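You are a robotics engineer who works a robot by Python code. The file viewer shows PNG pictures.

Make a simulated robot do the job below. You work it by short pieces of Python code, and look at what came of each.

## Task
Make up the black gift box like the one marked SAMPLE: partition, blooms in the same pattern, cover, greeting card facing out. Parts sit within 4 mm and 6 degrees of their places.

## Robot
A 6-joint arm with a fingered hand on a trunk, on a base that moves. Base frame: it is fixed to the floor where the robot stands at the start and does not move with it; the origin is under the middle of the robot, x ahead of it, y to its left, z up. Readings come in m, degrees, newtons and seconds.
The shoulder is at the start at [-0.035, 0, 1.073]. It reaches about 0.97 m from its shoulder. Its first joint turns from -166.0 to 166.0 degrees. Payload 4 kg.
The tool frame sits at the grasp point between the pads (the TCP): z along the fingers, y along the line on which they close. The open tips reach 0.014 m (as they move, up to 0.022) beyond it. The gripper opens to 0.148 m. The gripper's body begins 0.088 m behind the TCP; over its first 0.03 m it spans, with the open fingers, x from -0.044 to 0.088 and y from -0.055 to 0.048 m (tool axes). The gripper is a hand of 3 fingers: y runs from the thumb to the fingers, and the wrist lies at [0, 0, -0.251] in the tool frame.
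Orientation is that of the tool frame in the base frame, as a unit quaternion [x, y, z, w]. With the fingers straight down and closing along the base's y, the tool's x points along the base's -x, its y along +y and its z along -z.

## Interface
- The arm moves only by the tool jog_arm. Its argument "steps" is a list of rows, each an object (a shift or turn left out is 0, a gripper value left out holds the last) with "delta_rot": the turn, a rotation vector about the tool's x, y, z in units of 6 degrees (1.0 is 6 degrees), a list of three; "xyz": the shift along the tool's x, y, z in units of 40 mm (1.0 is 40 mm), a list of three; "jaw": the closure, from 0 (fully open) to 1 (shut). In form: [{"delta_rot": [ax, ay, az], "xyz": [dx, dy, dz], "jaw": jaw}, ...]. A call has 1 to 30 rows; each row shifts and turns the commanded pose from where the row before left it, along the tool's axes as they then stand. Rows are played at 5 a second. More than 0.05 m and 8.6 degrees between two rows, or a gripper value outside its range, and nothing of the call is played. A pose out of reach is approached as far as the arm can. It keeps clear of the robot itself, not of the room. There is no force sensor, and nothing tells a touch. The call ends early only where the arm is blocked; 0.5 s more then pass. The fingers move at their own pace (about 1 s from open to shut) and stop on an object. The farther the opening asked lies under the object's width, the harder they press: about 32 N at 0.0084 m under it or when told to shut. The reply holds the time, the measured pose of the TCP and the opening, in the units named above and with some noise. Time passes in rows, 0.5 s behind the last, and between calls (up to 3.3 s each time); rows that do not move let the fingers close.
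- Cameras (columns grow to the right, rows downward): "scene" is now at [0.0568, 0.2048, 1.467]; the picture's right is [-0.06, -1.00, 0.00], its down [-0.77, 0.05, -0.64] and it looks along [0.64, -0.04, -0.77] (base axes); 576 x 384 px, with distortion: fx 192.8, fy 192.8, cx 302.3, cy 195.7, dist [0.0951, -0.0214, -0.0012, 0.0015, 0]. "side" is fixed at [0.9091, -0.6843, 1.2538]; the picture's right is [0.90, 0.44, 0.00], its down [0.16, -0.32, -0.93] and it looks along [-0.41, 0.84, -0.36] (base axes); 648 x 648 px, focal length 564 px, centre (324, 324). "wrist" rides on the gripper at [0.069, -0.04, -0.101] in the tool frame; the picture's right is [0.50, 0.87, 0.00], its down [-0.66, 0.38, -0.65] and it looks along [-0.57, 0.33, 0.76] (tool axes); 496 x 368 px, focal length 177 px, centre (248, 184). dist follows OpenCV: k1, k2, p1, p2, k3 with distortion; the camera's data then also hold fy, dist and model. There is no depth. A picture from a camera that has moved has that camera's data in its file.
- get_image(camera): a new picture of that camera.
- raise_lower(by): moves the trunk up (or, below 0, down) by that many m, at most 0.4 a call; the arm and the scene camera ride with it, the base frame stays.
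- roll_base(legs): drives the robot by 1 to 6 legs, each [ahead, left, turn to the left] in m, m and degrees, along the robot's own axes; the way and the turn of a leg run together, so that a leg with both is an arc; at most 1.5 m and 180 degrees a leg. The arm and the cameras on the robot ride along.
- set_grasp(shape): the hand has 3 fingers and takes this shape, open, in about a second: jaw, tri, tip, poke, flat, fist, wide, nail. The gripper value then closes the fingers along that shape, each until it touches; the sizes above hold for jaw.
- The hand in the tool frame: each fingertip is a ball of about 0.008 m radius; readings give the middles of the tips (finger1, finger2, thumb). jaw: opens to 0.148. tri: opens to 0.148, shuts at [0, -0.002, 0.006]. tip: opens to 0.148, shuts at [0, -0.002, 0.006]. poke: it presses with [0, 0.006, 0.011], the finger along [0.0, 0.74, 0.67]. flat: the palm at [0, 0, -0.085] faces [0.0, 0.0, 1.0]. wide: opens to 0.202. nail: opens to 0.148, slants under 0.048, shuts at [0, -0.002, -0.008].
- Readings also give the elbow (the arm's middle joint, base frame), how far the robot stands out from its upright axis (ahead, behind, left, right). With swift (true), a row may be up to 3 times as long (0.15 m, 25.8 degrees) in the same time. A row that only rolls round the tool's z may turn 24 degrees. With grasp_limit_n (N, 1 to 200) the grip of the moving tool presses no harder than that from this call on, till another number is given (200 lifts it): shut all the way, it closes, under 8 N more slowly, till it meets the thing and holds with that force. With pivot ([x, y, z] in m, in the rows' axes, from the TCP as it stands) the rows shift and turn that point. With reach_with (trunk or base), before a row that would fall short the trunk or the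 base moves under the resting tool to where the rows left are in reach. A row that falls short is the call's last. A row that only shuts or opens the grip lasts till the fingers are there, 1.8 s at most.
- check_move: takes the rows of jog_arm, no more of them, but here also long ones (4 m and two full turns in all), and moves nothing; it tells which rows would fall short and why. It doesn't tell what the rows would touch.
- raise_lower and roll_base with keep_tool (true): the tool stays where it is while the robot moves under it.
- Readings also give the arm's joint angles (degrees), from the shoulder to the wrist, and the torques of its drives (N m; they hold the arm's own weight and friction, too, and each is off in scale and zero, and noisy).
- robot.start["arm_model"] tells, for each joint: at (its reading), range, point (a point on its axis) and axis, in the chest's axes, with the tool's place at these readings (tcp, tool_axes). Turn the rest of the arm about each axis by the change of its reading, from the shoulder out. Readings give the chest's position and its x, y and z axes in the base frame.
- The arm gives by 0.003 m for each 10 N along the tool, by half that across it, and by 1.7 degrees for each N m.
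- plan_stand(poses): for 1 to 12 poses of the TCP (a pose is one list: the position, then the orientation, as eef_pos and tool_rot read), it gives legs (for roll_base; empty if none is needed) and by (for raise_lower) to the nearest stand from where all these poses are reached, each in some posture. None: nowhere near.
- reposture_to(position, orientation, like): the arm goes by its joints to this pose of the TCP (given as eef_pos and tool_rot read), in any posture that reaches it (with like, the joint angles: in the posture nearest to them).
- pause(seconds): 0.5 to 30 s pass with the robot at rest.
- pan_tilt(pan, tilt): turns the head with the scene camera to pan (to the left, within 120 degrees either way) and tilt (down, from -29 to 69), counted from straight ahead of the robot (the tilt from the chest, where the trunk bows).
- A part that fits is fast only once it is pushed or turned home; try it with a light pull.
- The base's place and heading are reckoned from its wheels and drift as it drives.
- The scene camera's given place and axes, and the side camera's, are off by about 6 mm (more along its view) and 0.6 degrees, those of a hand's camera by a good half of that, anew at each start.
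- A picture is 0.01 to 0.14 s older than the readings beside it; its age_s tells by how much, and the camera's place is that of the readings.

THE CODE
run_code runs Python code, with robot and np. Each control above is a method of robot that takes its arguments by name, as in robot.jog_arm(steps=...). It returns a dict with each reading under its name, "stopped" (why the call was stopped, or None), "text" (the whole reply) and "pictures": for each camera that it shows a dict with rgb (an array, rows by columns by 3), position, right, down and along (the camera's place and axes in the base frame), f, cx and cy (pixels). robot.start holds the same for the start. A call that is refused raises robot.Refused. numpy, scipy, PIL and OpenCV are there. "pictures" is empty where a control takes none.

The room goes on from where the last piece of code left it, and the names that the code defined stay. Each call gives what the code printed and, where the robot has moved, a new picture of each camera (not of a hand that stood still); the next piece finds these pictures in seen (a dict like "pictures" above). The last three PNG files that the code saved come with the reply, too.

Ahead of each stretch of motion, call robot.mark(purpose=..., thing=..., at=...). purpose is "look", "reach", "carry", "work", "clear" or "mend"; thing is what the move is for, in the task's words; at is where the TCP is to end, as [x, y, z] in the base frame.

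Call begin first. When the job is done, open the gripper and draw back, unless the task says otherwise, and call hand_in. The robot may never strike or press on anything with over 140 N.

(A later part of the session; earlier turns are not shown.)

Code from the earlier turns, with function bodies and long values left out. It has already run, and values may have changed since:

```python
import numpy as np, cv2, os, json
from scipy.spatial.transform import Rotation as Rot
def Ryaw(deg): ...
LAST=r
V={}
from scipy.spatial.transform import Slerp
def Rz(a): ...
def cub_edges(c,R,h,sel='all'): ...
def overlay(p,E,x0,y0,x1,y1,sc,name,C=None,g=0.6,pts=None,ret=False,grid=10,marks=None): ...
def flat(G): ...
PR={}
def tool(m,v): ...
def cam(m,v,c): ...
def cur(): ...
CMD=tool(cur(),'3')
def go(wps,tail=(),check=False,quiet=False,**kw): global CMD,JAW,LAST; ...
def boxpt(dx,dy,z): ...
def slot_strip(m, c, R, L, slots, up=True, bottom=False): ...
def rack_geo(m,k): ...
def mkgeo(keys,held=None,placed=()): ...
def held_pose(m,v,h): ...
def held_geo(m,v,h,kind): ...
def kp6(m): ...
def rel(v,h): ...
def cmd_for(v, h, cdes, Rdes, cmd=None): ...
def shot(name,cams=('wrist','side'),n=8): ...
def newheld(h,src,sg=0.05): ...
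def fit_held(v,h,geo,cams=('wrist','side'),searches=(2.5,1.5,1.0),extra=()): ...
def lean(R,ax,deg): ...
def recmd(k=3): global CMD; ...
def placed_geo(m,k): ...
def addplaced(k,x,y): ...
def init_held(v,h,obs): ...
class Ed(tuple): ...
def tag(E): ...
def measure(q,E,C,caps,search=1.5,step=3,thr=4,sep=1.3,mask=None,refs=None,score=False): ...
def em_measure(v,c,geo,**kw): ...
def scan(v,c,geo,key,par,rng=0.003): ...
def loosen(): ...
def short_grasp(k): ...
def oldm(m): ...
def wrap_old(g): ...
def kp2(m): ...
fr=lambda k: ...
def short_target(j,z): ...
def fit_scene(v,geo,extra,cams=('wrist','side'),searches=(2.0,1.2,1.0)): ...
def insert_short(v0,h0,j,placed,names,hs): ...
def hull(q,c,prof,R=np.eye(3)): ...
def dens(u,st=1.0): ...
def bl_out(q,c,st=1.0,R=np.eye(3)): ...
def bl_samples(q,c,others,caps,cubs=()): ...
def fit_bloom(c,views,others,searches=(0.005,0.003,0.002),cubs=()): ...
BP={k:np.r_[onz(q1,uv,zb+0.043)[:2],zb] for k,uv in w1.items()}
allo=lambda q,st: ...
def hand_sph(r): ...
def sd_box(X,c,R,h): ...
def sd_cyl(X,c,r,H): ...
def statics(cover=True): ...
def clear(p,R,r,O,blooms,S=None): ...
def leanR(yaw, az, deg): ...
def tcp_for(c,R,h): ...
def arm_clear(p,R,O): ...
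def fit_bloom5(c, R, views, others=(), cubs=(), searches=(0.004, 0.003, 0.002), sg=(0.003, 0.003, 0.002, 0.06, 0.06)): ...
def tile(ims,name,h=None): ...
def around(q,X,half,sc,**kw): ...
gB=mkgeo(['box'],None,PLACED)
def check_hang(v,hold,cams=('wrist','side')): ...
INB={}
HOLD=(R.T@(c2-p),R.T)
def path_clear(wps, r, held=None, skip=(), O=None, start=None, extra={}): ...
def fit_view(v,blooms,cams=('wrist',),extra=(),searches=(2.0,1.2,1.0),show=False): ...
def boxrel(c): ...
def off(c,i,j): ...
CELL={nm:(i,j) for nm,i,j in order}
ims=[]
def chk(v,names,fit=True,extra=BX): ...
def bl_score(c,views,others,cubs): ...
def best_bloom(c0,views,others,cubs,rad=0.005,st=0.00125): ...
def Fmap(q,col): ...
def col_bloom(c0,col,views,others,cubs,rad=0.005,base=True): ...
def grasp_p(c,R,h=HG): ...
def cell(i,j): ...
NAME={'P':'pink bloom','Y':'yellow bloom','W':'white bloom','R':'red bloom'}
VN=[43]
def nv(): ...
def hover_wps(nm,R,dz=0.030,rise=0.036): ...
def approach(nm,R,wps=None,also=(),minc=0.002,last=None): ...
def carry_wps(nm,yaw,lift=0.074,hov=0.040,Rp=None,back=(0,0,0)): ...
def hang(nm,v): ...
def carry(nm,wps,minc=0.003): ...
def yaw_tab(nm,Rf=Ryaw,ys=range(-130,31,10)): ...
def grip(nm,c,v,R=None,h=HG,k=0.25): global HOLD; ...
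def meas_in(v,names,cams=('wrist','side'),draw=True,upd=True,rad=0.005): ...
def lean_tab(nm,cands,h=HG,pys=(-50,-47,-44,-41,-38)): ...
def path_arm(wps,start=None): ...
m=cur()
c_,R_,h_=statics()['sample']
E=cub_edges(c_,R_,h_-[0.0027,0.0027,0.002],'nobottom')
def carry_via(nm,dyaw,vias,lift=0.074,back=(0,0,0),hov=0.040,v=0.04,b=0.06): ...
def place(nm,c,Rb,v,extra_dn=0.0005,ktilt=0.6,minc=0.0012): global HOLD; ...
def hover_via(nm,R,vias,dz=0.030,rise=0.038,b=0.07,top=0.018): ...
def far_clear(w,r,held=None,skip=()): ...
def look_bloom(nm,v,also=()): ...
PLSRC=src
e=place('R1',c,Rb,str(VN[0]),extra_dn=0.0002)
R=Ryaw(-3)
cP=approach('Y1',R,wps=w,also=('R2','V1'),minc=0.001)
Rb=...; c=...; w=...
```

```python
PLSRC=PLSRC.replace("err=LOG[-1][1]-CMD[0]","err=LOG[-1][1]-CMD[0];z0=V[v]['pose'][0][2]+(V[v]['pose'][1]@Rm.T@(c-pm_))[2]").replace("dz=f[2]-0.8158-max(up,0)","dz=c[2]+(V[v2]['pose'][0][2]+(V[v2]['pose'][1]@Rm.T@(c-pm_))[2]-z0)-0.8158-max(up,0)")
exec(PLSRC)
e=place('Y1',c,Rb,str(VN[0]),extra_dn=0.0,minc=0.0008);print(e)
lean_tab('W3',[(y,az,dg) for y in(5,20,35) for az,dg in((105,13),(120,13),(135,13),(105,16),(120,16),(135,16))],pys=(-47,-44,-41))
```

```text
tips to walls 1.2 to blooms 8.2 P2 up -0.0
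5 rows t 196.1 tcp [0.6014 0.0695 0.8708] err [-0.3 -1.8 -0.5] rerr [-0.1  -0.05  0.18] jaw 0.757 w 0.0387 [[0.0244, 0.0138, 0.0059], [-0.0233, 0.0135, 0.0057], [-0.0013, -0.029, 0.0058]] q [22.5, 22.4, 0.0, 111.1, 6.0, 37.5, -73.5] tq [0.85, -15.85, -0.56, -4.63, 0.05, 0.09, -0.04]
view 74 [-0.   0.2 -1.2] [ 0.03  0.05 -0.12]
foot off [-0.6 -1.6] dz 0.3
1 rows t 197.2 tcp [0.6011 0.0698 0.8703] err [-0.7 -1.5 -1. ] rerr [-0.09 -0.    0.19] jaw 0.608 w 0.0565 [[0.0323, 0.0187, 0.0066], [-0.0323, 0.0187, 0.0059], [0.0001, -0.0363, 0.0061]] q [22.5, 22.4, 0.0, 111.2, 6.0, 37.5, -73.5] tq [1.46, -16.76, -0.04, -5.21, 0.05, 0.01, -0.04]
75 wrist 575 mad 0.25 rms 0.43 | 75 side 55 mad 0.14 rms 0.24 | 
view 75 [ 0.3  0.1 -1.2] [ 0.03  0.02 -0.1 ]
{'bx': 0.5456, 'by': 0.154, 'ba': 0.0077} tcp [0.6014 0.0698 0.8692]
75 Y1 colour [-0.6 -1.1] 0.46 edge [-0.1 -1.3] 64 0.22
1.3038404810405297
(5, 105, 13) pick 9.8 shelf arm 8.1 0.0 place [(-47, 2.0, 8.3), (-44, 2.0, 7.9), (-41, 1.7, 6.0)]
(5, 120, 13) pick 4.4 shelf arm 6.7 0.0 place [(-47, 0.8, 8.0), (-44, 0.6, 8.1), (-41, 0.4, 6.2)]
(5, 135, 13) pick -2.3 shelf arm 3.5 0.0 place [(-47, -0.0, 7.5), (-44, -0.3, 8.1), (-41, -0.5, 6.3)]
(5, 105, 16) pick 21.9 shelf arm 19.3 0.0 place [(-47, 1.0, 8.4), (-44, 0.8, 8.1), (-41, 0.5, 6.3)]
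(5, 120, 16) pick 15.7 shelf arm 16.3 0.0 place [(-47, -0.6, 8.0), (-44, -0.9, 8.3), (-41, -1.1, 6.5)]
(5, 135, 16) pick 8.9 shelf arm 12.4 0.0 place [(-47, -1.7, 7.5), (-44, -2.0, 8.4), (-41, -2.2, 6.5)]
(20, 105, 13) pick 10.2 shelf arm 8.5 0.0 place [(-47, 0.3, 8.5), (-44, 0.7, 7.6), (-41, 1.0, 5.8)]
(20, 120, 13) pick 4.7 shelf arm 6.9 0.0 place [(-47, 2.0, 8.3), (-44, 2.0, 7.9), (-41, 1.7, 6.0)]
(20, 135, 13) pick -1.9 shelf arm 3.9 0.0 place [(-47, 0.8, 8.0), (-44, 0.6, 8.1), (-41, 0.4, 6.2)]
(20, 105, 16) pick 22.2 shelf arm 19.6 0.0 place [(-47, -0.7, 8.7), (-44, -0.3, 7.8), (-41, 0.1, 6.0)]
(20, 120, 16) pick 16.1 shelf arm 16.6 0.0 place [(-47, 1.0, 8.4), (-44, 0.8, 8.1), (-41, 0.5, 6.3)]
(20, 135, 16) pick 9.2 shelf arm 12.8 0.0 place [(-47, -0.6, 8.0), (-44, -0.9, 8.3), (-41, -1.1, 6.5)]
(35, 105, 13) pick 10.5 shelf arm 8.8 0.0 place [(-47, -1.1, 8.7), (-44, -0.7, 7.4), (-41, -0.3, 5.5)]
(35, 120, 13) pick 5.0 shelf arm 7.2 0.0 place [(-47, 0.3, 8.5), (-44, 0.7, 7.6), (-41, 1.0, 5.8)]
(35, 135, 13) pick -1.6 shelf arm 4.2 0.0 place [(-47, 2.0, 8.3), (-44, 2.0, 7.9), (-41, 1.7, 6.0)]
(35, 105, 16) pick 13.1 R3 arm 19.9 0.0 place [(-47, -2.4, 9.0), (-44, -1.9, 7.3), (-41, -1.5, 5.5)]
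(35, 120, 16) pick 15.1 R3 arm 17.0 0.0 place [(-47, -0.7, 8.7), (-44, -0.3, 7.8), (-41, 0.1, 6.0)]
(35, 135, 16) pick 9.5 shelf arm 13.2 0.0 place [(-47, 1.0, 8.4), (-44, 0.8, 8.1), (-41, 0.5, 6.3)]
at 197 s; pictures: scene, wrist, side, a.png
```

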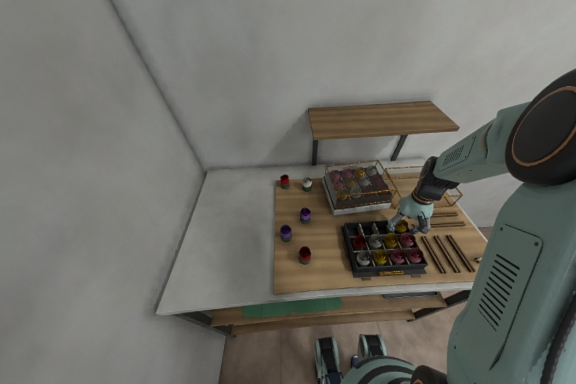

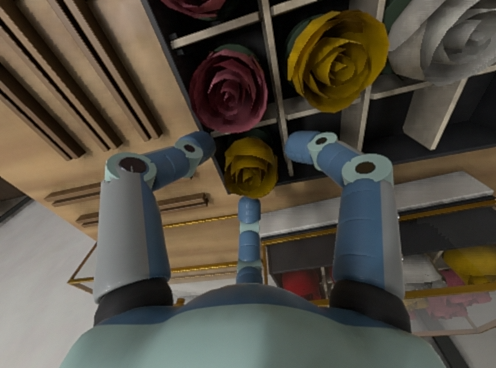

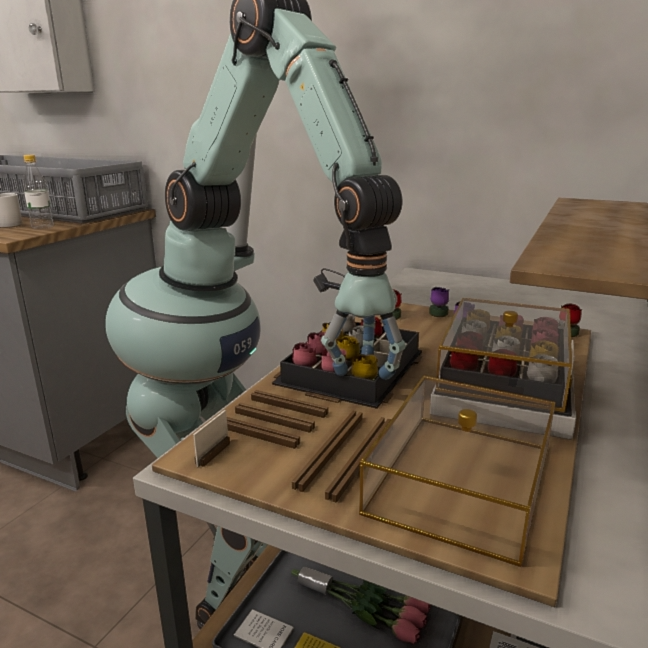

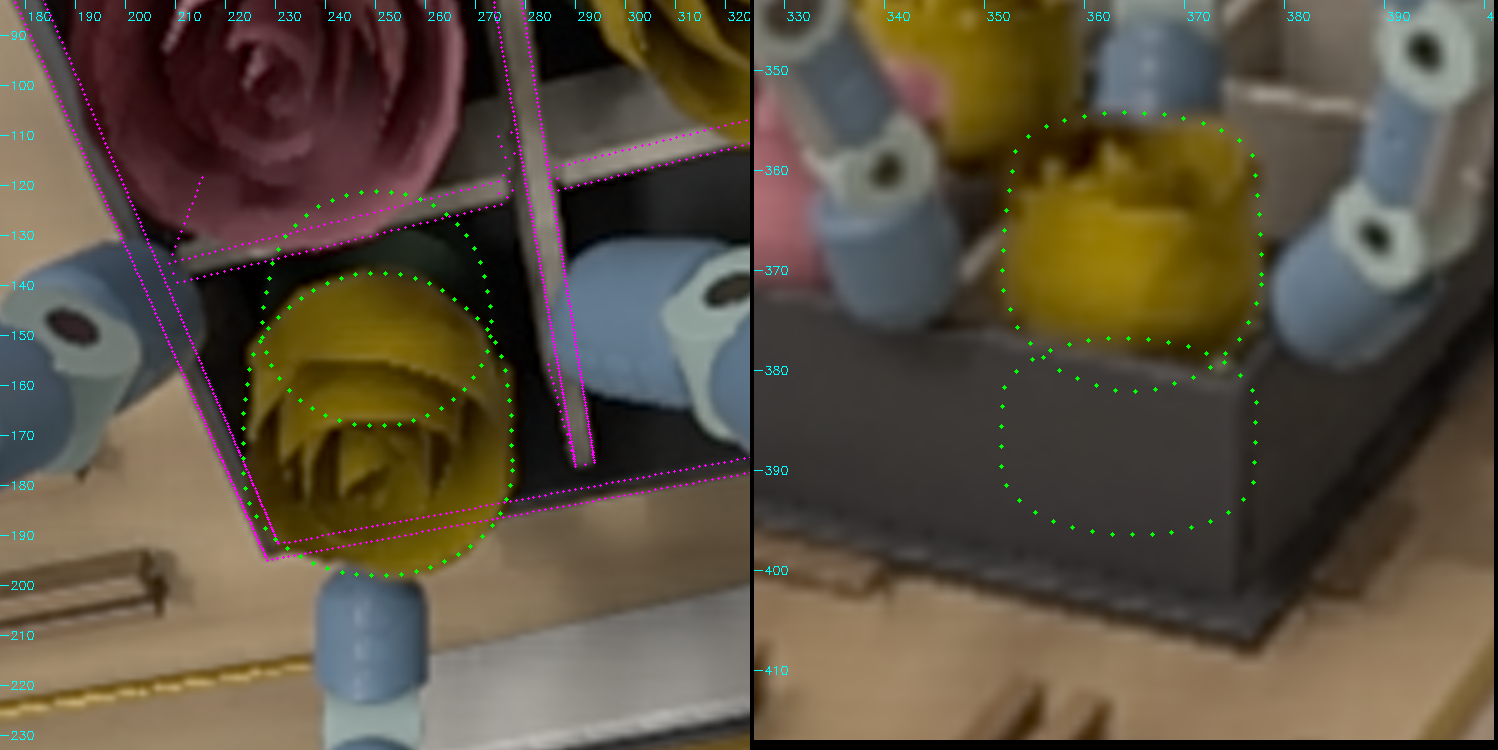

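```python
R=leanR(5,105,14.5);HW=0.047
g=grasp_p(BP['W3'],R,HW);h=g-R[:,2]*0.036
sl=Slerp([0,1],Rot.from_matrix([CMD[1],R]))
w=[dict(p=CMD[0]+[0,0,0.038],v=0.02,b=0.011),dict(p=[0.615,0.355,0.915],R=sl(0.6).as_matrix(),v=0.045,b=0.09),dict(p=[0.775,0.415,0.918],R=R,v=0.045,b=0.05),dict(p=h-R[:,2]*0.018,R=R,v=0.03,b=0.012),dict(p=h,v=0.018)]
O=statics()
for k in('sample','shelf'): print(k,path_clear(w,0.037,O={k:O[k]},skip=(*INB,*BP)))
print(path_clear(w,0.037,O={'k':O['sknob']},skip=tuple(INB)),path_arm(w),clear(g,R,0.037,O,{'R3':BP['R3']}),arm_clear(g,R,O)[0])
tr=go(w,check=True)
shot('75s',cams=('scene','side'))
m=cur();c_,R_,h_=O['shelf'];E=cub_edges(c_,R_,h_-[0.002,0.003,0.0025],'all') 
ims=[overlay(cam(m,'75s','scene'),E,295,90,355,150,12,'',ret=True),overlay(cam(m,'75s','side'),E,495,185,615,305,6,'',ret=True)]
tile(ims,'b.png')
```

```text
sample (18, (np.float64(0.0221), 'sample', 8), (9, None, None))
shelf (18, (np.float64(0.0229), 'shelf', 15), (9, None, None))
(18, (np.float64(0.0185), 'W3', 17), (9, None, None)) (28.4, 2.8658601829813734e-09) (np.float64(0.015597692621526438), 'shelf') 0.013654744785239778
18 every row is in reach
fingertips at the last pose, as now bent (base frame): [[0.815, 0.411, 0.885], [0.879, 0.417, 0.888], [0.852, 0.36, 0.9]]
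Traceback (most recent call last):
  File "code109", line 9, in <module>
    shot('75s',cams=('scene','side'))
    ~~~~^^^^^^^^^^^^^^^^^^^^^^^^^^^^^
  File "code26", line 10, in shot
    _snap(name,cams,n);reg(name);V[name]['cmd']=CMD
                       ~~~^^^^^^
  File "code16", line 19, in reg
    V[v]['pose']=pose_est(V[v]['r'],V[v]['wrist'])
                                    ~~~~^^^^^^^^^
KeyError: 'wrist'
at 197 s; pictures: scene, wrist, side
```

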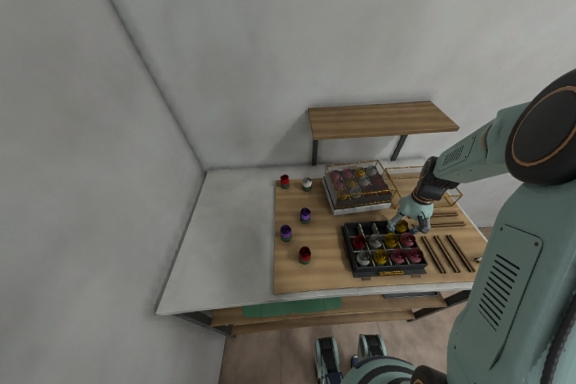

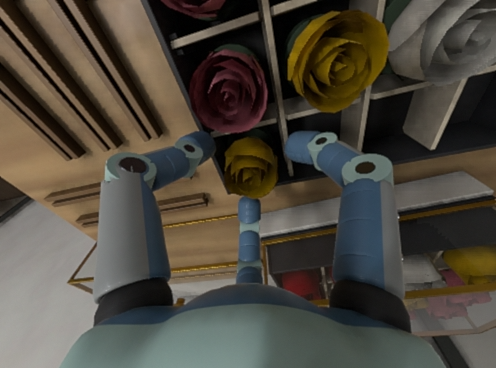

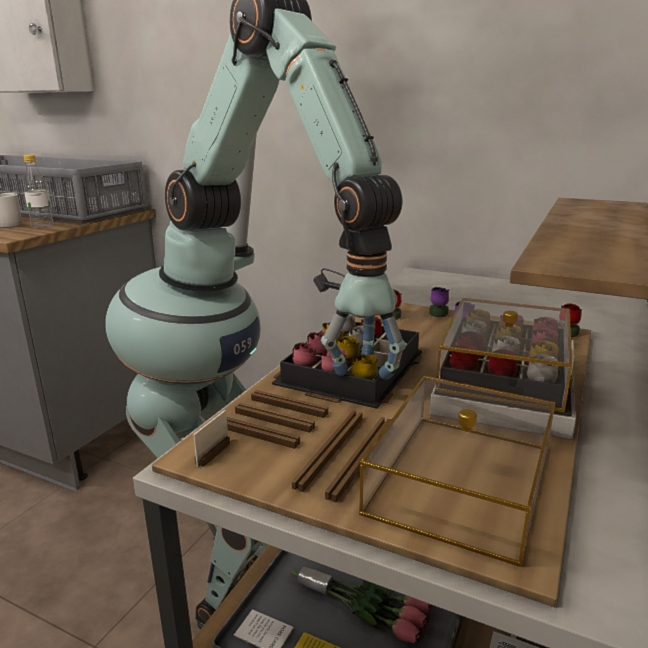

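```python
V.pop('75s',None);shot('75s',cams=('wrist','scene','side'))
m=cur();c_,R_,h_=O['shelf'];E=cub_edges(c_,R_,h_-[0.002,0.003,0.0025],'all') 
ims=[overlay(cam(m,'75s','scene'),E,295,95,355,155,12,'',ret=True),overlay(cam(m,'75s','side'),E,495,185,615,305,6,'',ret=True)]
tile(ims,'b.png');print(len(E))
```

```text
12
at 197 s; pictures: b.png
```

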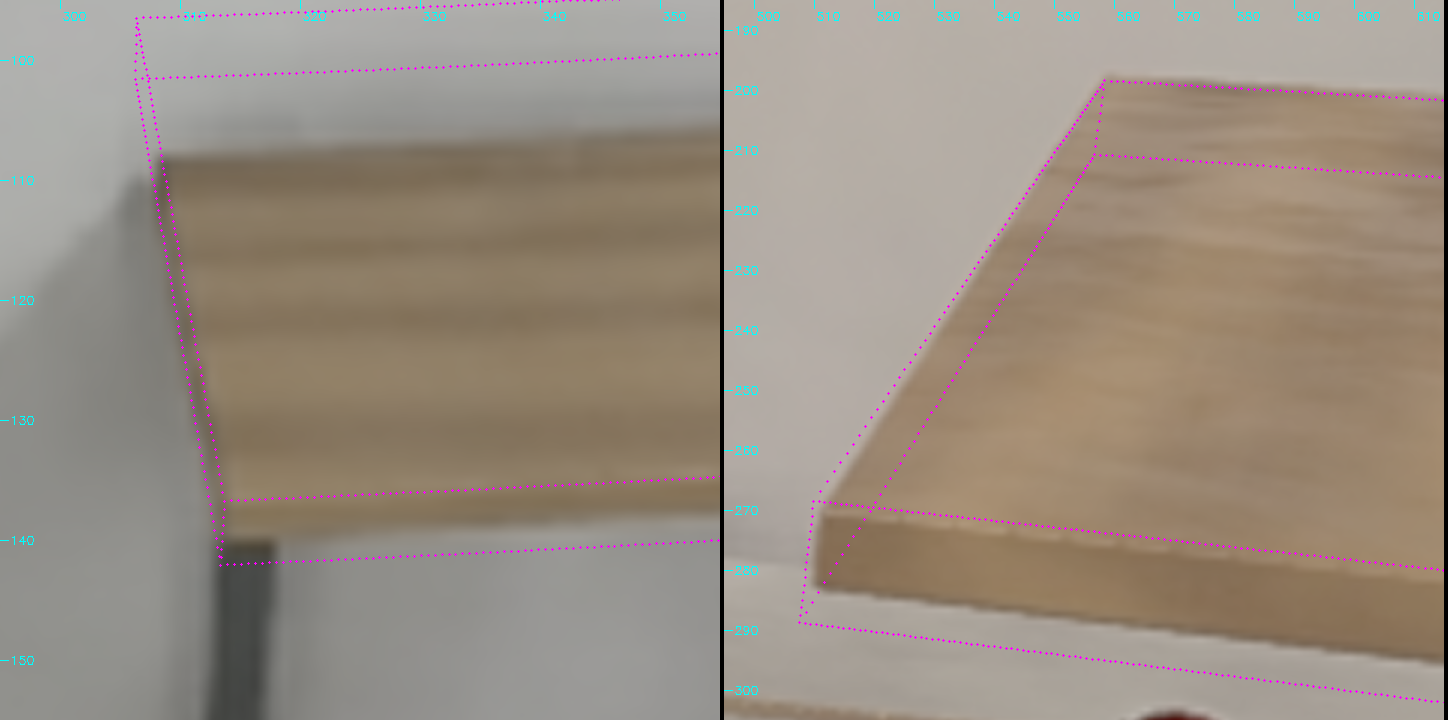

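```python
cP=approach('W3',R,wps=w,also=('R3',),minc=0.001)
```

```text
(18, (np.float64(0.0034), 'wall3', 0), (9, None, None))
18 rows t 201.2 tcp [0.8479 0.397  0.8963] err [-1.3 -1.2 -1.7] rerr [-0.06  0.04 -0.06] jaw 0.608 w 0.0566 [[0.0323, 0.0187, 0.0066], [-0.0323, 0.0187, 0.0059], [0.0001, -0.0363, 0.0061]] q [-18.5, 55.5, 0.0, 41.4, -18.1, 75.4, -72.2] tq [-1.05, -25.56, -0.51, -7.27, -0.32, 0.02, 0.0]
R3 [0.8744 0.488  0.8103] [-0.2 -0.3  0. ] 43 0.24
W3 [0.8501 0.3878 0.8103] [-0.4 -0.   0. ] 57 0.26
at 201 s; pictures: scene, wrist, side, a.png
```

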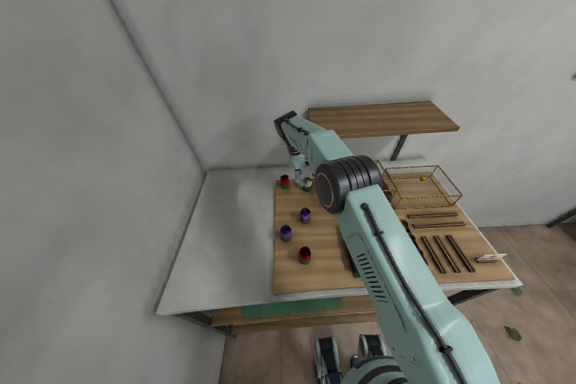

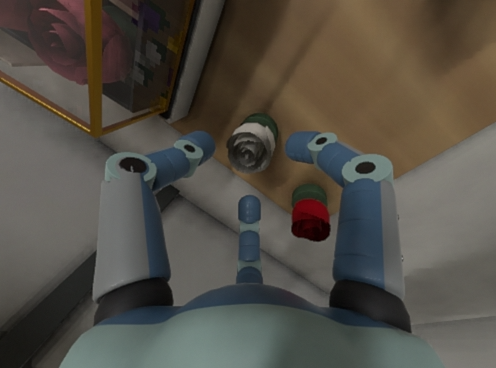

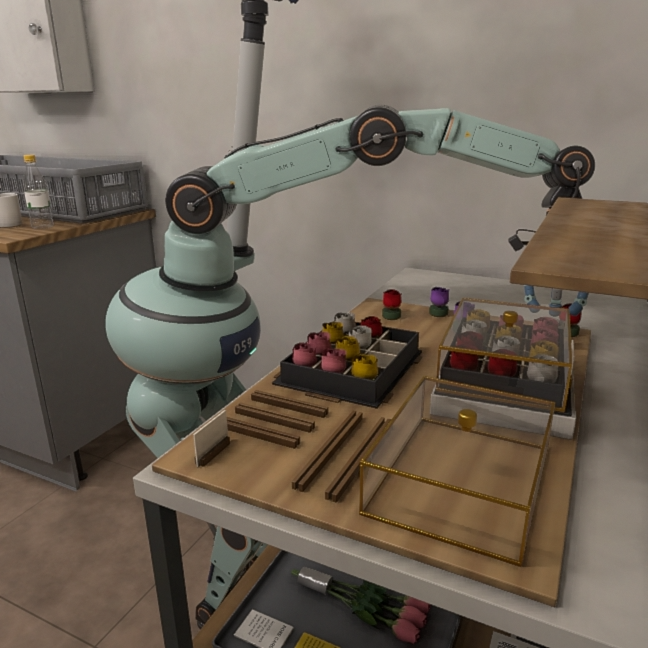

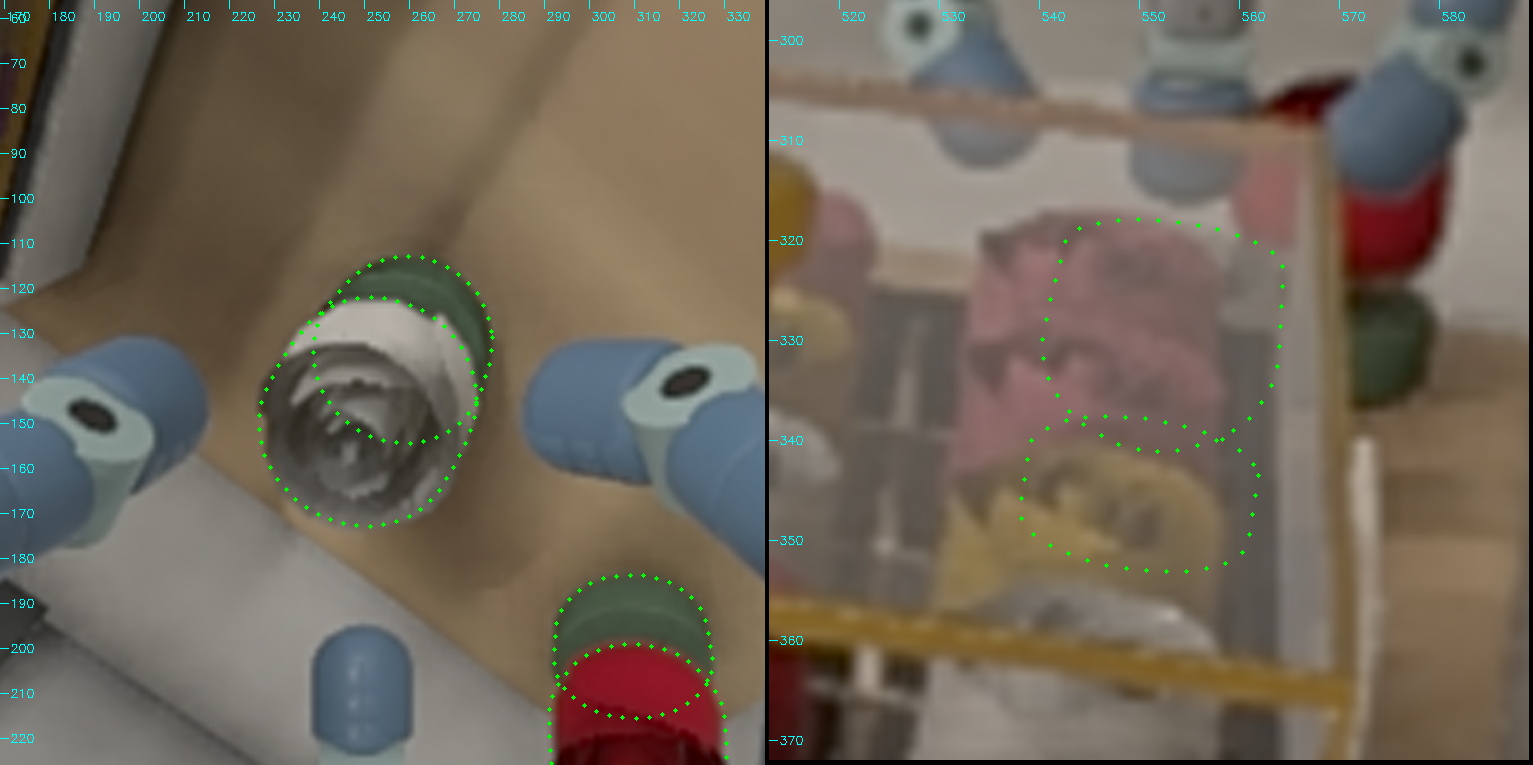

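```python
ok=grip('W3',cP,str(VN[0]),k=0.3,h=HW);print(ok)
v=nv();shot(v);c,Rb=check_hang(v,HOLD,cams=('wrist',));print(c-cP)
```

```text
6 rows t 203.6 tcp [0.8515 0.3886 0.8618] err [-0.  -1.1 -1.8] rerr [-0.09  0.   -0.12] jaw 0.757 w 0.0382 [[0.0245, 0.0144, 0.0062], [-0.0228, 0.013, 0.0057], [-0.0001, -0.0273, 0.0057]] q [-17.6, 57.6, 0.0, 42.7, -18.4, 71.9, -71.9] tq [-0.62, -26.02, -0.18, -7.1, -0.21, 0.05, -0.03]
foot in tool [0.0037 0.0121 0.05  ] radii [0.0284, 0.0262, 0.0273]
True
foot [0.8517 0.3856 0.8112] axis [-0.4  2.8] [47] in tool [0.0023 0.0096 0.0498]
[ 0.0015 -0.0022  0.0009]
at 204 s; pictures: scene, wrist, side, a.png
```

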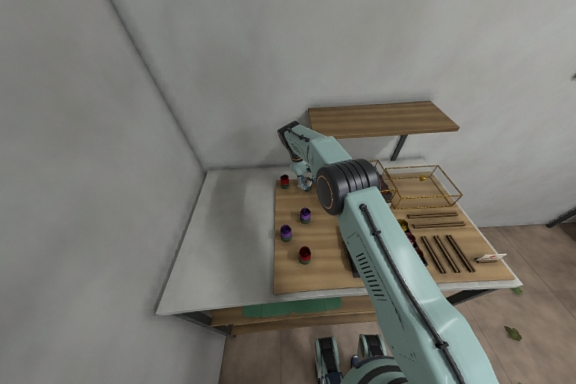

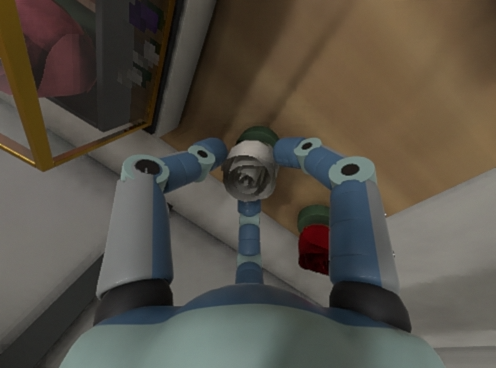

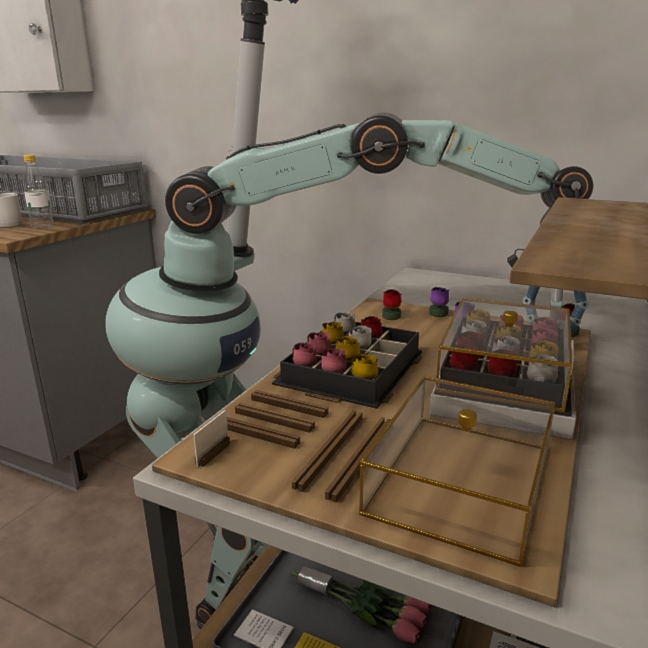

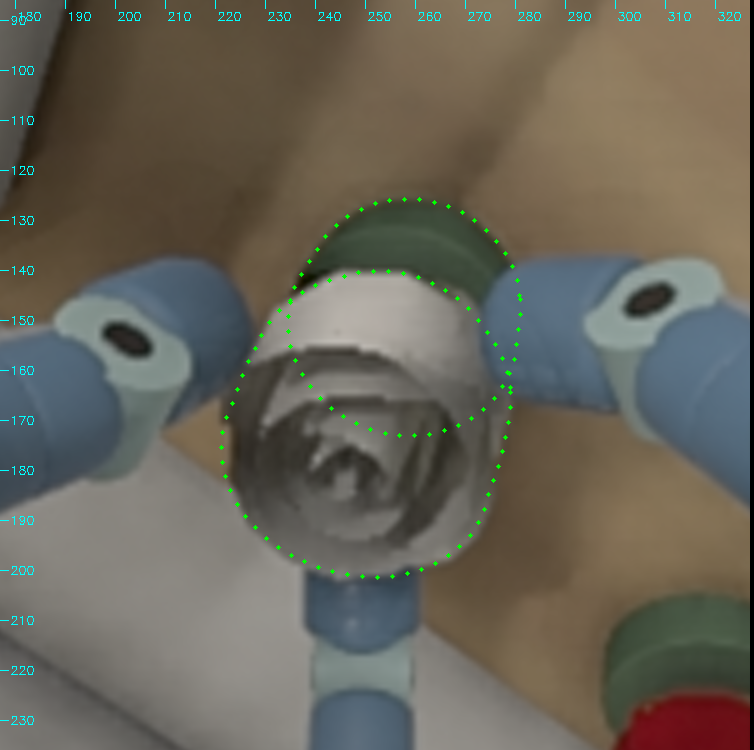

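```python
pm_,Rm=tool(cur(),v);HOLD=(Rm.T@(c-pm_),Rm.T@Rb)
def carry_lean(nm,dyaw,pts,hov=0.043,v=0.04,b=(0.02,0.07,0.07)):
    R0_=CMD[1];up=Rot.from_rotvec(np.cross((R0_@HOLD[1])[:,2],[0,0,1])).as_matrix()
    Rp=Rz(np.radians(dyaw))@up@R0_;tp=cell(*CELL[nm])-Rp@HOLD[0];end=np.r_[tp[:2],tp[2]+0.074]
    P=[np.array(x) for x in pts]+[end];L=np.r_[0,np.cumsum(np.linalg.norm(np.diff(P[1:],axis=0),axis=1))];sl=Slerp([0,1],Rot.from_matrix([R0_,Rp]))
    return [dict(p=P[0],v=0.02,b=b[0]),dict(p=P[1],R=R0_,v=0.035,b=b[1])]+[dict(p=P[i],R=sl(L[i-1]/L[-1]).as_matrix(),v=v,b=b[2] if i<len(P)-1 else 0.014) for i in range(2,len(P))]+[dict(p=tp+[0,0,hov],v=0.018)]
w=carry_lean('W3',-49,[CMD[0]-CMD[1][:,2]*0.04,[0.785,0.412,0.938],[0.625,0.352,0.94]])
O=statics()
for k in('sample','shelf'): print(k,path_clear(w,0.027,held=HOLD,O={k:O[k]},skip=(*INB,*BP)))
print(path_clear(w,0.027,held=HOLD,skip=('W3',)),path_arm(w));tr=go(w,check=True)
```

```text
sample (18, (np.float64(0.029), 'sample', 0), (np.float64(0.0533), 'sample', 9))
shelf (18, (np.float64(0.016), 'shelf', 0), (np.float64(0.1383), 'shelf', 5))
(18, (np.float64(0.016), 'shelf', 0), (np.float64(0.0086), 'wall0', 17)) (15.4, 1.7430744531833583e-09)
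18 every row is in reach
fingertips at the last pose, as now bent (base frame): [[0.592, 0.152, 0.899], [0.625, 0.118, 0.901], [0.581, 0.106, 0.908]]
at 204 s; pictures: scene, wrist, side
```

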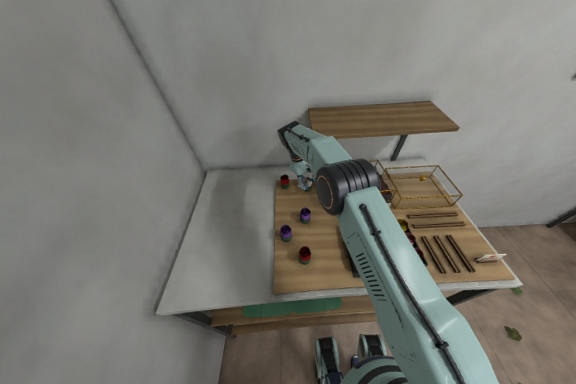

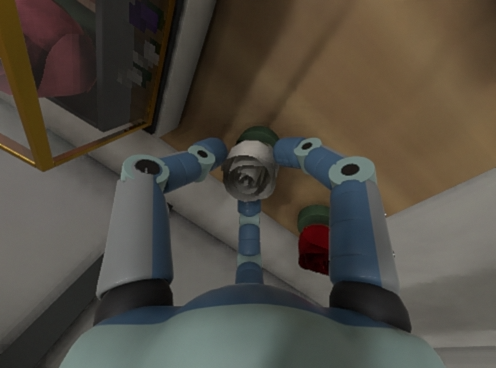

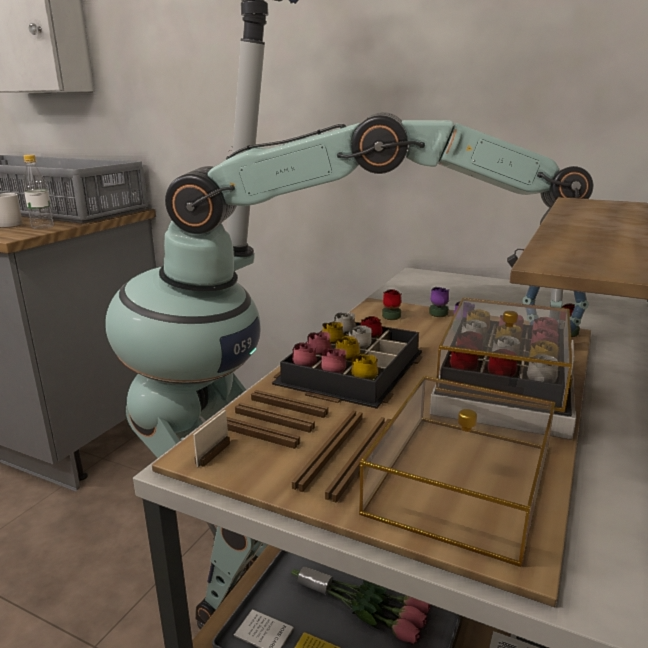

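```python
def carry(nm,wps,minc=0.003):
    pc=path_clear(wps,0.027,held=HOLD,skip=(nm,));print(pc)
    if min(pc[1][0],pc[2][0])<minc: raise RuntimeError('tight')
    robot.mark(purpose='carry',thing=NAME[nm[0]],at=(cell(*CELL[nm])-wps[-2]['R']@HOLD[0]).tolist())
    go(wps);BP.pop(nm);v=nv();shot(v);return hang(nm,v)
c,Rb=carry('W3',w)
```

```text
(18, (np.float64(0.016), 'shelf', 0), (np.float64(0.0086), 'wall0', 17))
18 rows t 207.5 tcp [0.6009 0.1249 0.9082] err [-0.4 -2.3 -1.4] rerr [0.15 0.1  0.09] jaw 0.757 w 0.0378 [[0.0245, 0.0144, 0.0062], [-0.0228, 0.013, 0.0057], [-0.0001, -0.0273, 0.0057]] q [9.8, 18.4, 0.0, 110.2, -12.4, 47.2, -47.2] tq [0.5, -16.66, -0.33, -4.91, -0.21, 0.01, -0.02]
78 wrist 640 mad 0.33 rms 0.48 | 78 side 81 mad 0.12 rms 0.24 | 
view 78 [ 0.7  0.2 -1. ] [ 0.02  0.06 -0.03]
{'bx': 0.5456, 'by': 0.1537, 'ba': 0.006}
foot [0.6007 0.1249 0.8569] axis [ 0.5 -0.2] [47, 41] in tool [0.0024 0.0092 0.0494]
foot off [-0.1 -1.7] head off [ 0.3 -1.9]
at 208 s; pictures: scene, wrist, side, a.png
```

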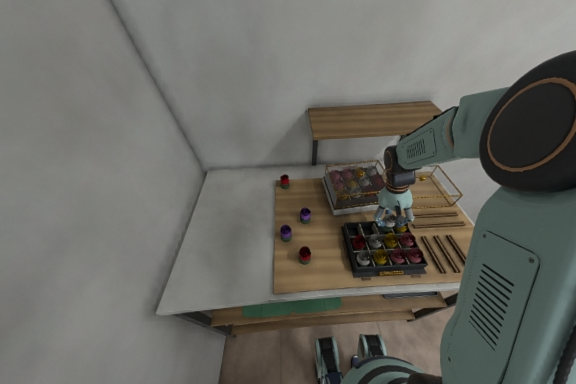

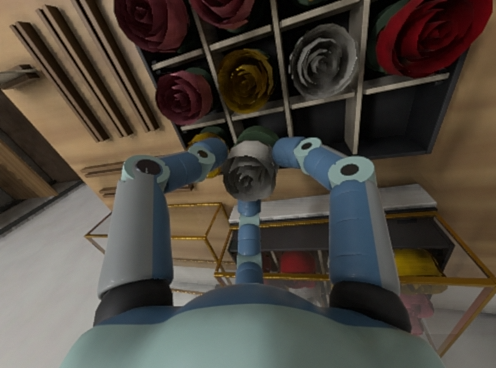

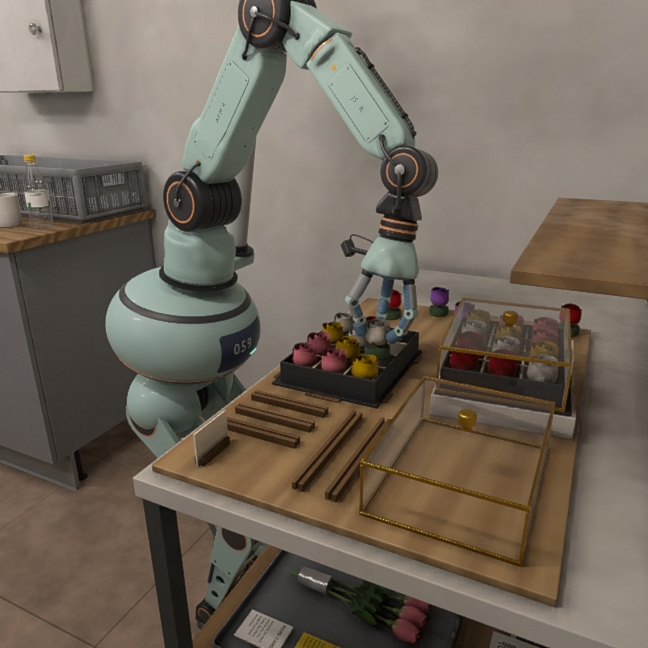

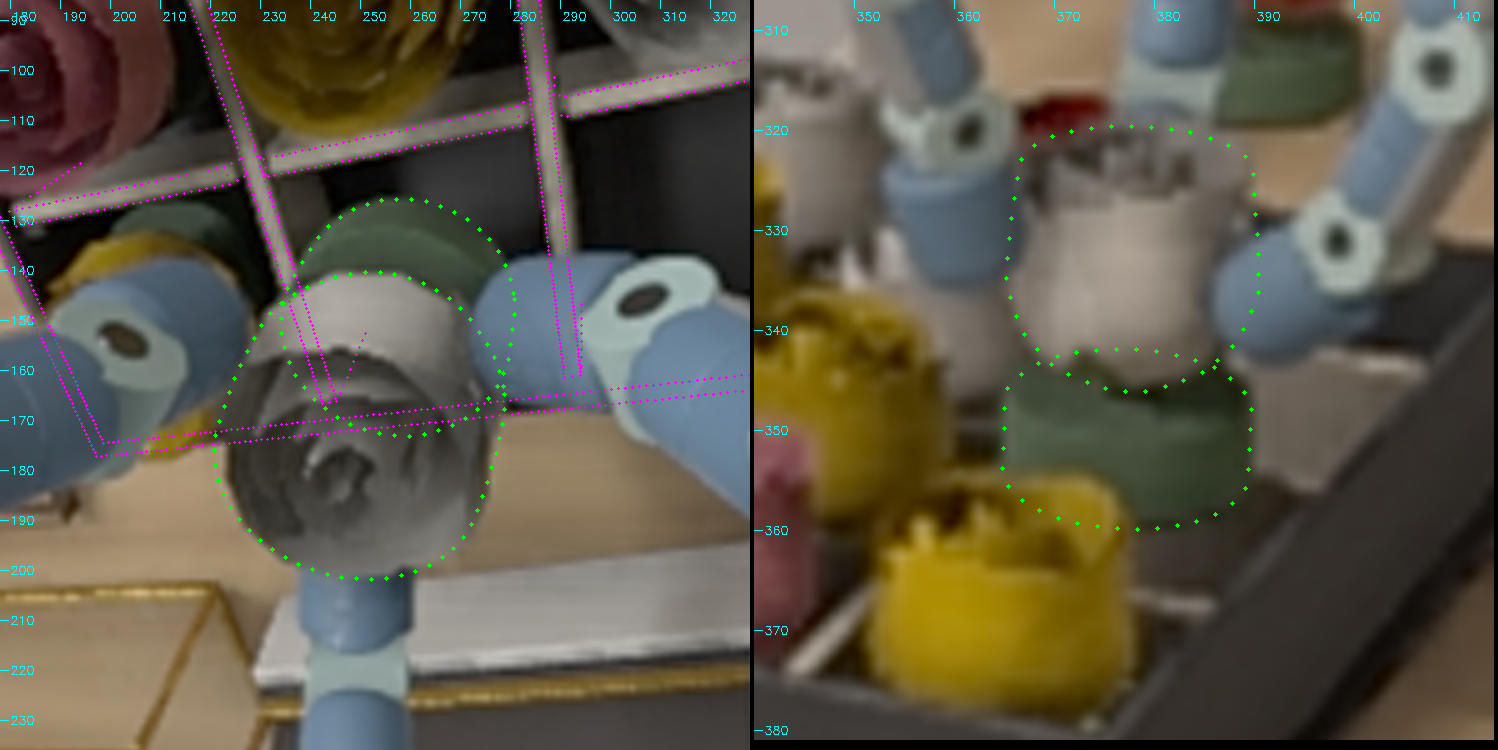

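```python
v=str(VN[0]);pm_,Rm=tool(cur(),v);f=Rm.T@(c-pm_);O={k:o for k,o in statics().items() if k!='shelf'}
for dy in(-3,0,3):
  for ta in((0,0),(0,-2),(2,-2),(2,0)):
    Rt=Rz(np.radians(dy))@Rot.from_rotvec(np.radians([ta[0],ta[1],0])).as_matrix()@Rm;pt=cell(2,2)-Rt@f
    print(dy,ta,[(round(float(clear(pt,Rt,r,O,{})[0])*1e3,1),clear(pt,Rt,r,O,{})[1]) for r in(0.027,0.032,0.037)],round(float(clear(pt,Rt,0.037,{},INB)[0])*1e3,1))
print([np.round(cell(2,2)-Rm@f+Rm@t,4) for t in np.array(LAST['fingertips'])])
```

```text
-3 (0, 0) [(-3.6, 'wall0'), (-3.9, 'wall0'), (-1.7, 'wall0')] 7.6
-3 (0, -2) [(-2.5, 'wall0'), (-3.0, 'S0'), (-1.7, 'wall0')] 6.2
-3 (2, -2) [(-2.8, 'wall0'), (-3.2, 'wall0'), (-2.1, 'wall0')] 5.9
-3 (2, 0) [(-3.9, 'wall0'), (-4.2, 'wall0'), (-2.0, 'wall0')] 7.3
0 (0, 0) [(-3.6, 'wall0'), (-3.7, 'wall0'), (-1.5, 'S0')] 8.1
0 (0, -2) [(-2.6, 'wall0'), (-3.0, 'S0'), (-1.7, 'S0')] 7.5
0 (2, -2) [(-2.9, 'wall0'), (-3.2, 'wall0'), (-1.7, 'wall0')] 5.8
0 (2, 0) [(-3.9, 'wall0'), (-4.1, 'wall0'), (-1.5, 'wall0')] 6.8
3 (0, 0) [(-3.6, 'wall0'), (-3.6, 'wall0'), (-1.8, 'S0')] 6.2
3 (0, -2) [(-2.7, 'wall0'), (-3.1, 'S0'), (-2.1, 'S0')] 5.9
3 (2, -2) [(-3.0, 'wall0'), (-3.2, 'wall0'), (-1.9, 'S0')] 5.9
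3 (2, 0) [(-3.9, 'wall0'), (-3.9, 'wall0'), (-1.5, 'S0')] 4.8
[array([0.5932, 0.1527, 0.8562]), array([0.6264, 0.1192, 0.8587]), array([0.5825, 0.1065, 0.8659])]
at 208 s; pictures: none, as the robot has not moved
```

```python
exec(PLSRC.replace("up>0.003:","up>0.0045:").replace("grasp_limit_n=2","grasp_limit_n=1.3").replace("def place(","def place_hi("))
e=place_hi('W3',c,Rb,v,minc=-0.0004);print(e)
```

```text
tips to walls -3.8 to blooms 8.2 Y1 up 3.4
5 rows t 208.8 tcp [0.6    0.1269 0.8703] err [-1.2 -0.9 -0.8] rerr [0.11 0.09 0.04] jaw 0.757 w 0.0386 [[0.0245, 0.0144, 0.0062], [-0.0228, 0.013, 0.0057], [0.0009, -0.0279, 0.0062]] q [9.5, 22.3, 0.0, 111.5, -13.7, 42.1, -45.2] tq [0.59, -16.46, 0.18, -4.21, -0.06, 0.04, 0.02]
view 79 [ 0.8 -0.   0.2] [ 0.32 -0.07  0.1 ]
foot off [-0.7  0.3] dz -0.1
1 rows t 210.3 tcp [0.5999 0.1271 0.8706] err [-1.3 -0.7 -0.5] rerr [0.15 0.01 0.11] jaw 0.608 w 0.0583 [[0.0322, 0.0193, 0.0061], [-0.0331, 0.0193, 0.0063], [0.0005, -0.0367, 0.0057]] q [9.5, 22.3, 0.0, 111.5, -13.7, 42.0, -45.2] tq [0.93, -16.62, -0.47, -5.1, -0.11, 0.24, -0.05]
80 wrist 610 mad 0.27 rms 0.41 | 80 side 51 mad 0.12 rms 0.26 | 
view 80 [ 0.8  0.1 -0.7] [ 0.23 -0.04  0.  ]
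{'bx': 0.5457, 'by': 0.1538, 'ba': 0.0049} tcp [0.6007 0.1272 0.8699]
80 W3 colour [-0.1 -0.1] 0 edge [-0.4 -1.7] 62 0.28
1.746424919657298
at 210 s; pictures: scene, wrist, side, a.png
```

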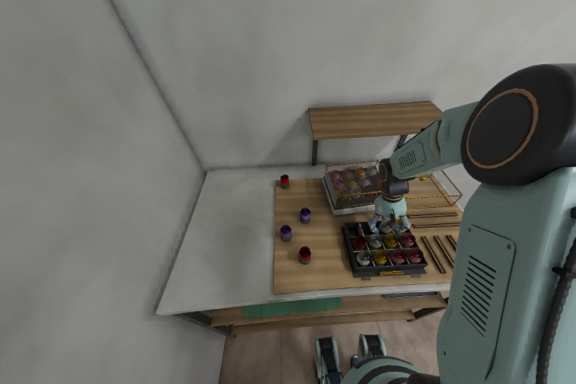

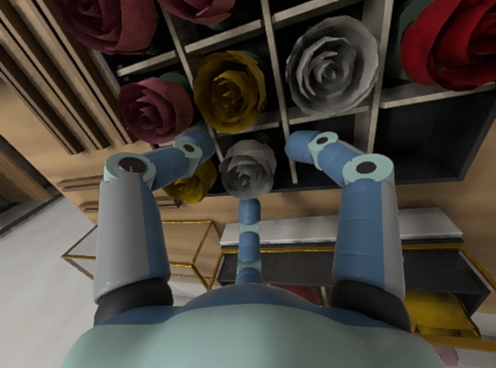

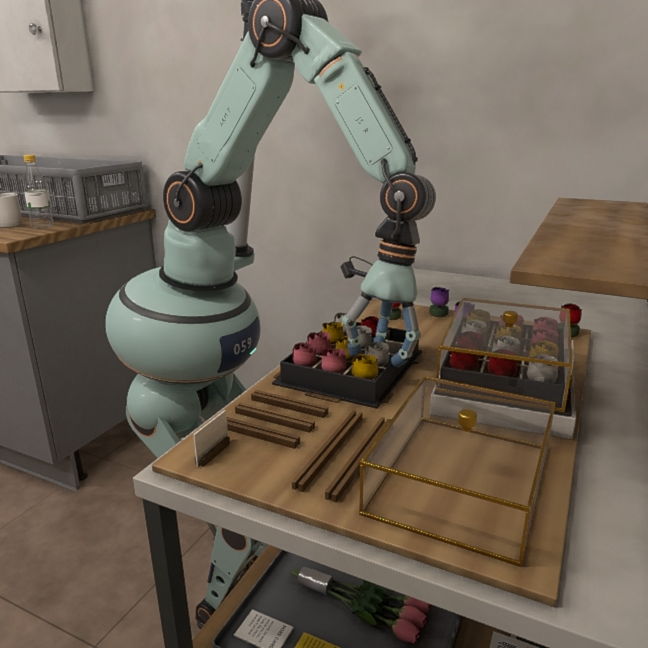

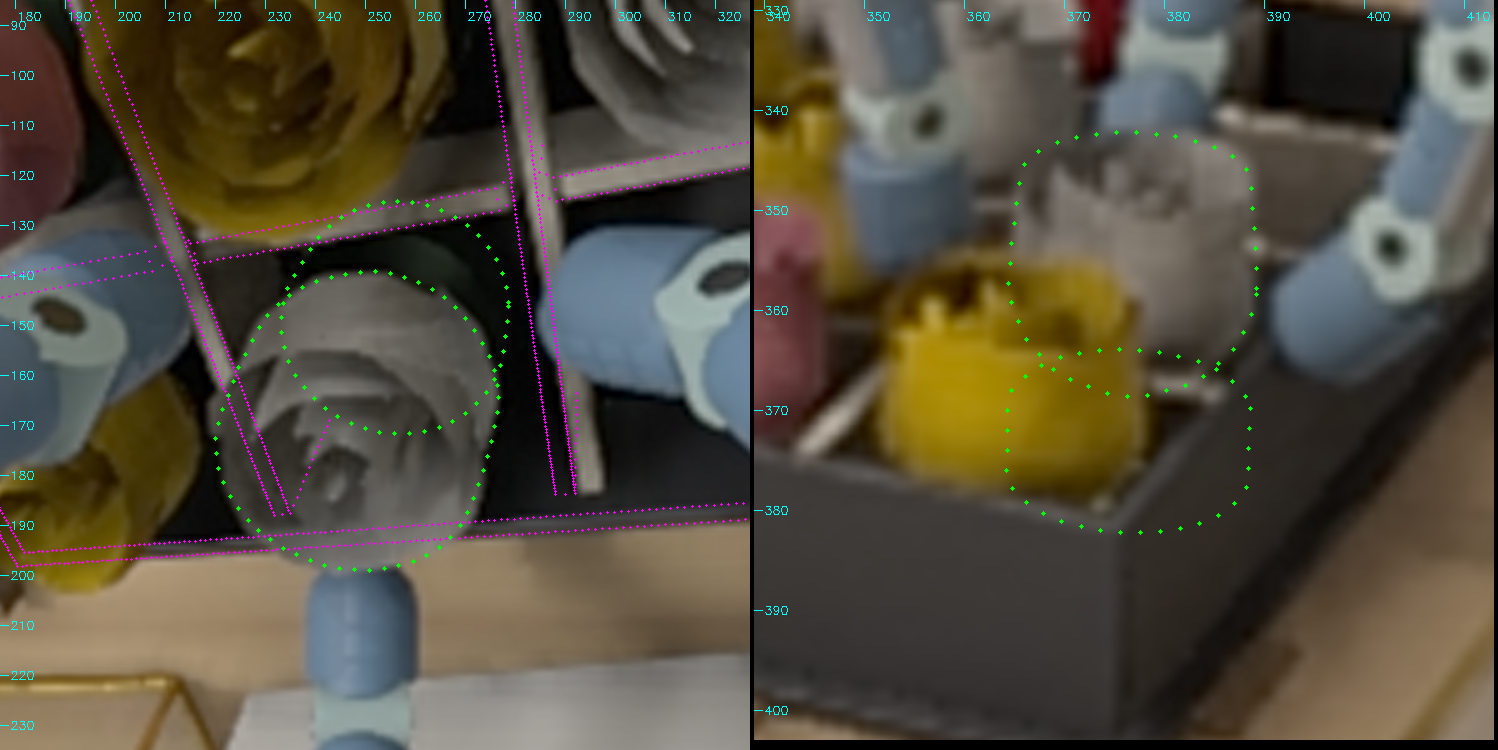

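```python
def fit_strips(v,cams=('wrist',)):
    ks=[s+'_'+t for s in('SL','SM','SR') for t in('y','w','r')]
    for k in ks: PR[k][1]=PR[k][0];PR[k][2]={'y':0.0015,'w':0.03,'r':0.03}[k[-1]]
    fit_view(v,list(INB.values()),cams=cams,extra=ks,searches=(5,3.5,2,1.2,1.0),show=True)
    print({k:round(float(PR[k][0]*(1e3 if k[-1]=='y' else 57.3)),1) for k in ks})
fit_strips('80')
m=cur();q=cam(m,'80','wrist');C,E=flat(gB(m,'80'));overlay(q,E,70,0,496,230,3.5,'b.png',C=C,grid=20)
lean_tab('R3',[(y,az,dg) for y in(-44,-11,10) for az,dg in((199,5),(199,7),(199,9),(180,8))],pys=(-47,-44,-41))
```

```text
80 wrist 724 mad 0.12 rms 0.23 | 
view 80 [ 0.8  0.6 -0.8] [ 0.08  0.09 -0.04]
{'SL_y': 54.8, 'SL_w': 1.2, 'SL_r': 2.2, 'SM_y': 0.3, 'SM_w': 2.7, 'SM_r': 0.6, 'SR_y': -55.0, 'SR_w': 1.6, 'SR_r': -0.7}
(-44, 199, 5) pick 46.4 shelf arm 46.2 1.5211 place [(-47, 3.3, 2.9), (-44, 3.3, 3.0), (-41, 3.3, 3.3)]
(-44, 199, 7) pick 43.4 shelf arm 44.7 0.0 place [(-47, 2.2, 1.9), (-44, 2.2, 1.9), (-41, 2.2, 2.2)]
(-44, 199, 9) pick 40.4 shelf arm 44.0 0.0 place [(-47, 1.0, 0.6), (-44, 1.0, 0.5), (-41, 1.0, 0.7)]
(-44, 180, 8) pick 53.4 shelf arm 54.3 0.0 place [(-47, 2.7, 2.4), (-44, 2.7, 2.3), (-41, 2.7, 2.5)]
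(-11, 199, 5) pick 47.1 shelf arm 46.7 1.8646 place [(-47, 4.6, 4.2), (-44, 4.6, 4.2), (-41, 4.6, 4.4)]
(-11, 199, 7) pick 44.1 shelf arm 45.3 0.0 place [(-47, 4.0, 3.6), (-44, 4.0, 3.5), (-41, 4.0, 3.7)]
(-11, 199, 9) pick 41.1 shelf arm 44.6 0.0 place [(-47, 3.4, 3.0), (-44, 3.4, 2.9), (-41, 3.4, 3.0)]
(-11, 180, 8) pick 54.1 shelf arm 55.0 0.0 place [(-47, 3.7, 5.0), (-44, 3.6, 4.8), (-41, 3.4, 4.9)]
(10, 199, 5) pick 47.6 shelf arm 47.2 1.9655 place [(-47, 5.0, 5.4), (-44, 4.8, 5.4), (-41, 4.6, 5.5)]
(10, 199, 7) pick 44.6 shelf arm 45.8 0.0 place [(-47, 4.1, 5.2), (-44, 3.9, 5.1), (-41, 3.7, 5.2)]
(10, 199, 9) pick 41.6 shelf arm 45.0 0.0 place [(-47, 3.2, 4.9), (-44, 3.0, 4.9), (-41, 2.8, 4.9)]
(10, 180, 8) pick 54.6 shelf arm 55.5 0.0 place [(-47, 2.8, 5.1), (-44, 2.7, 6.7), (-41, 2.4, 5.7)]
at 210 s; pictures: b.png
```

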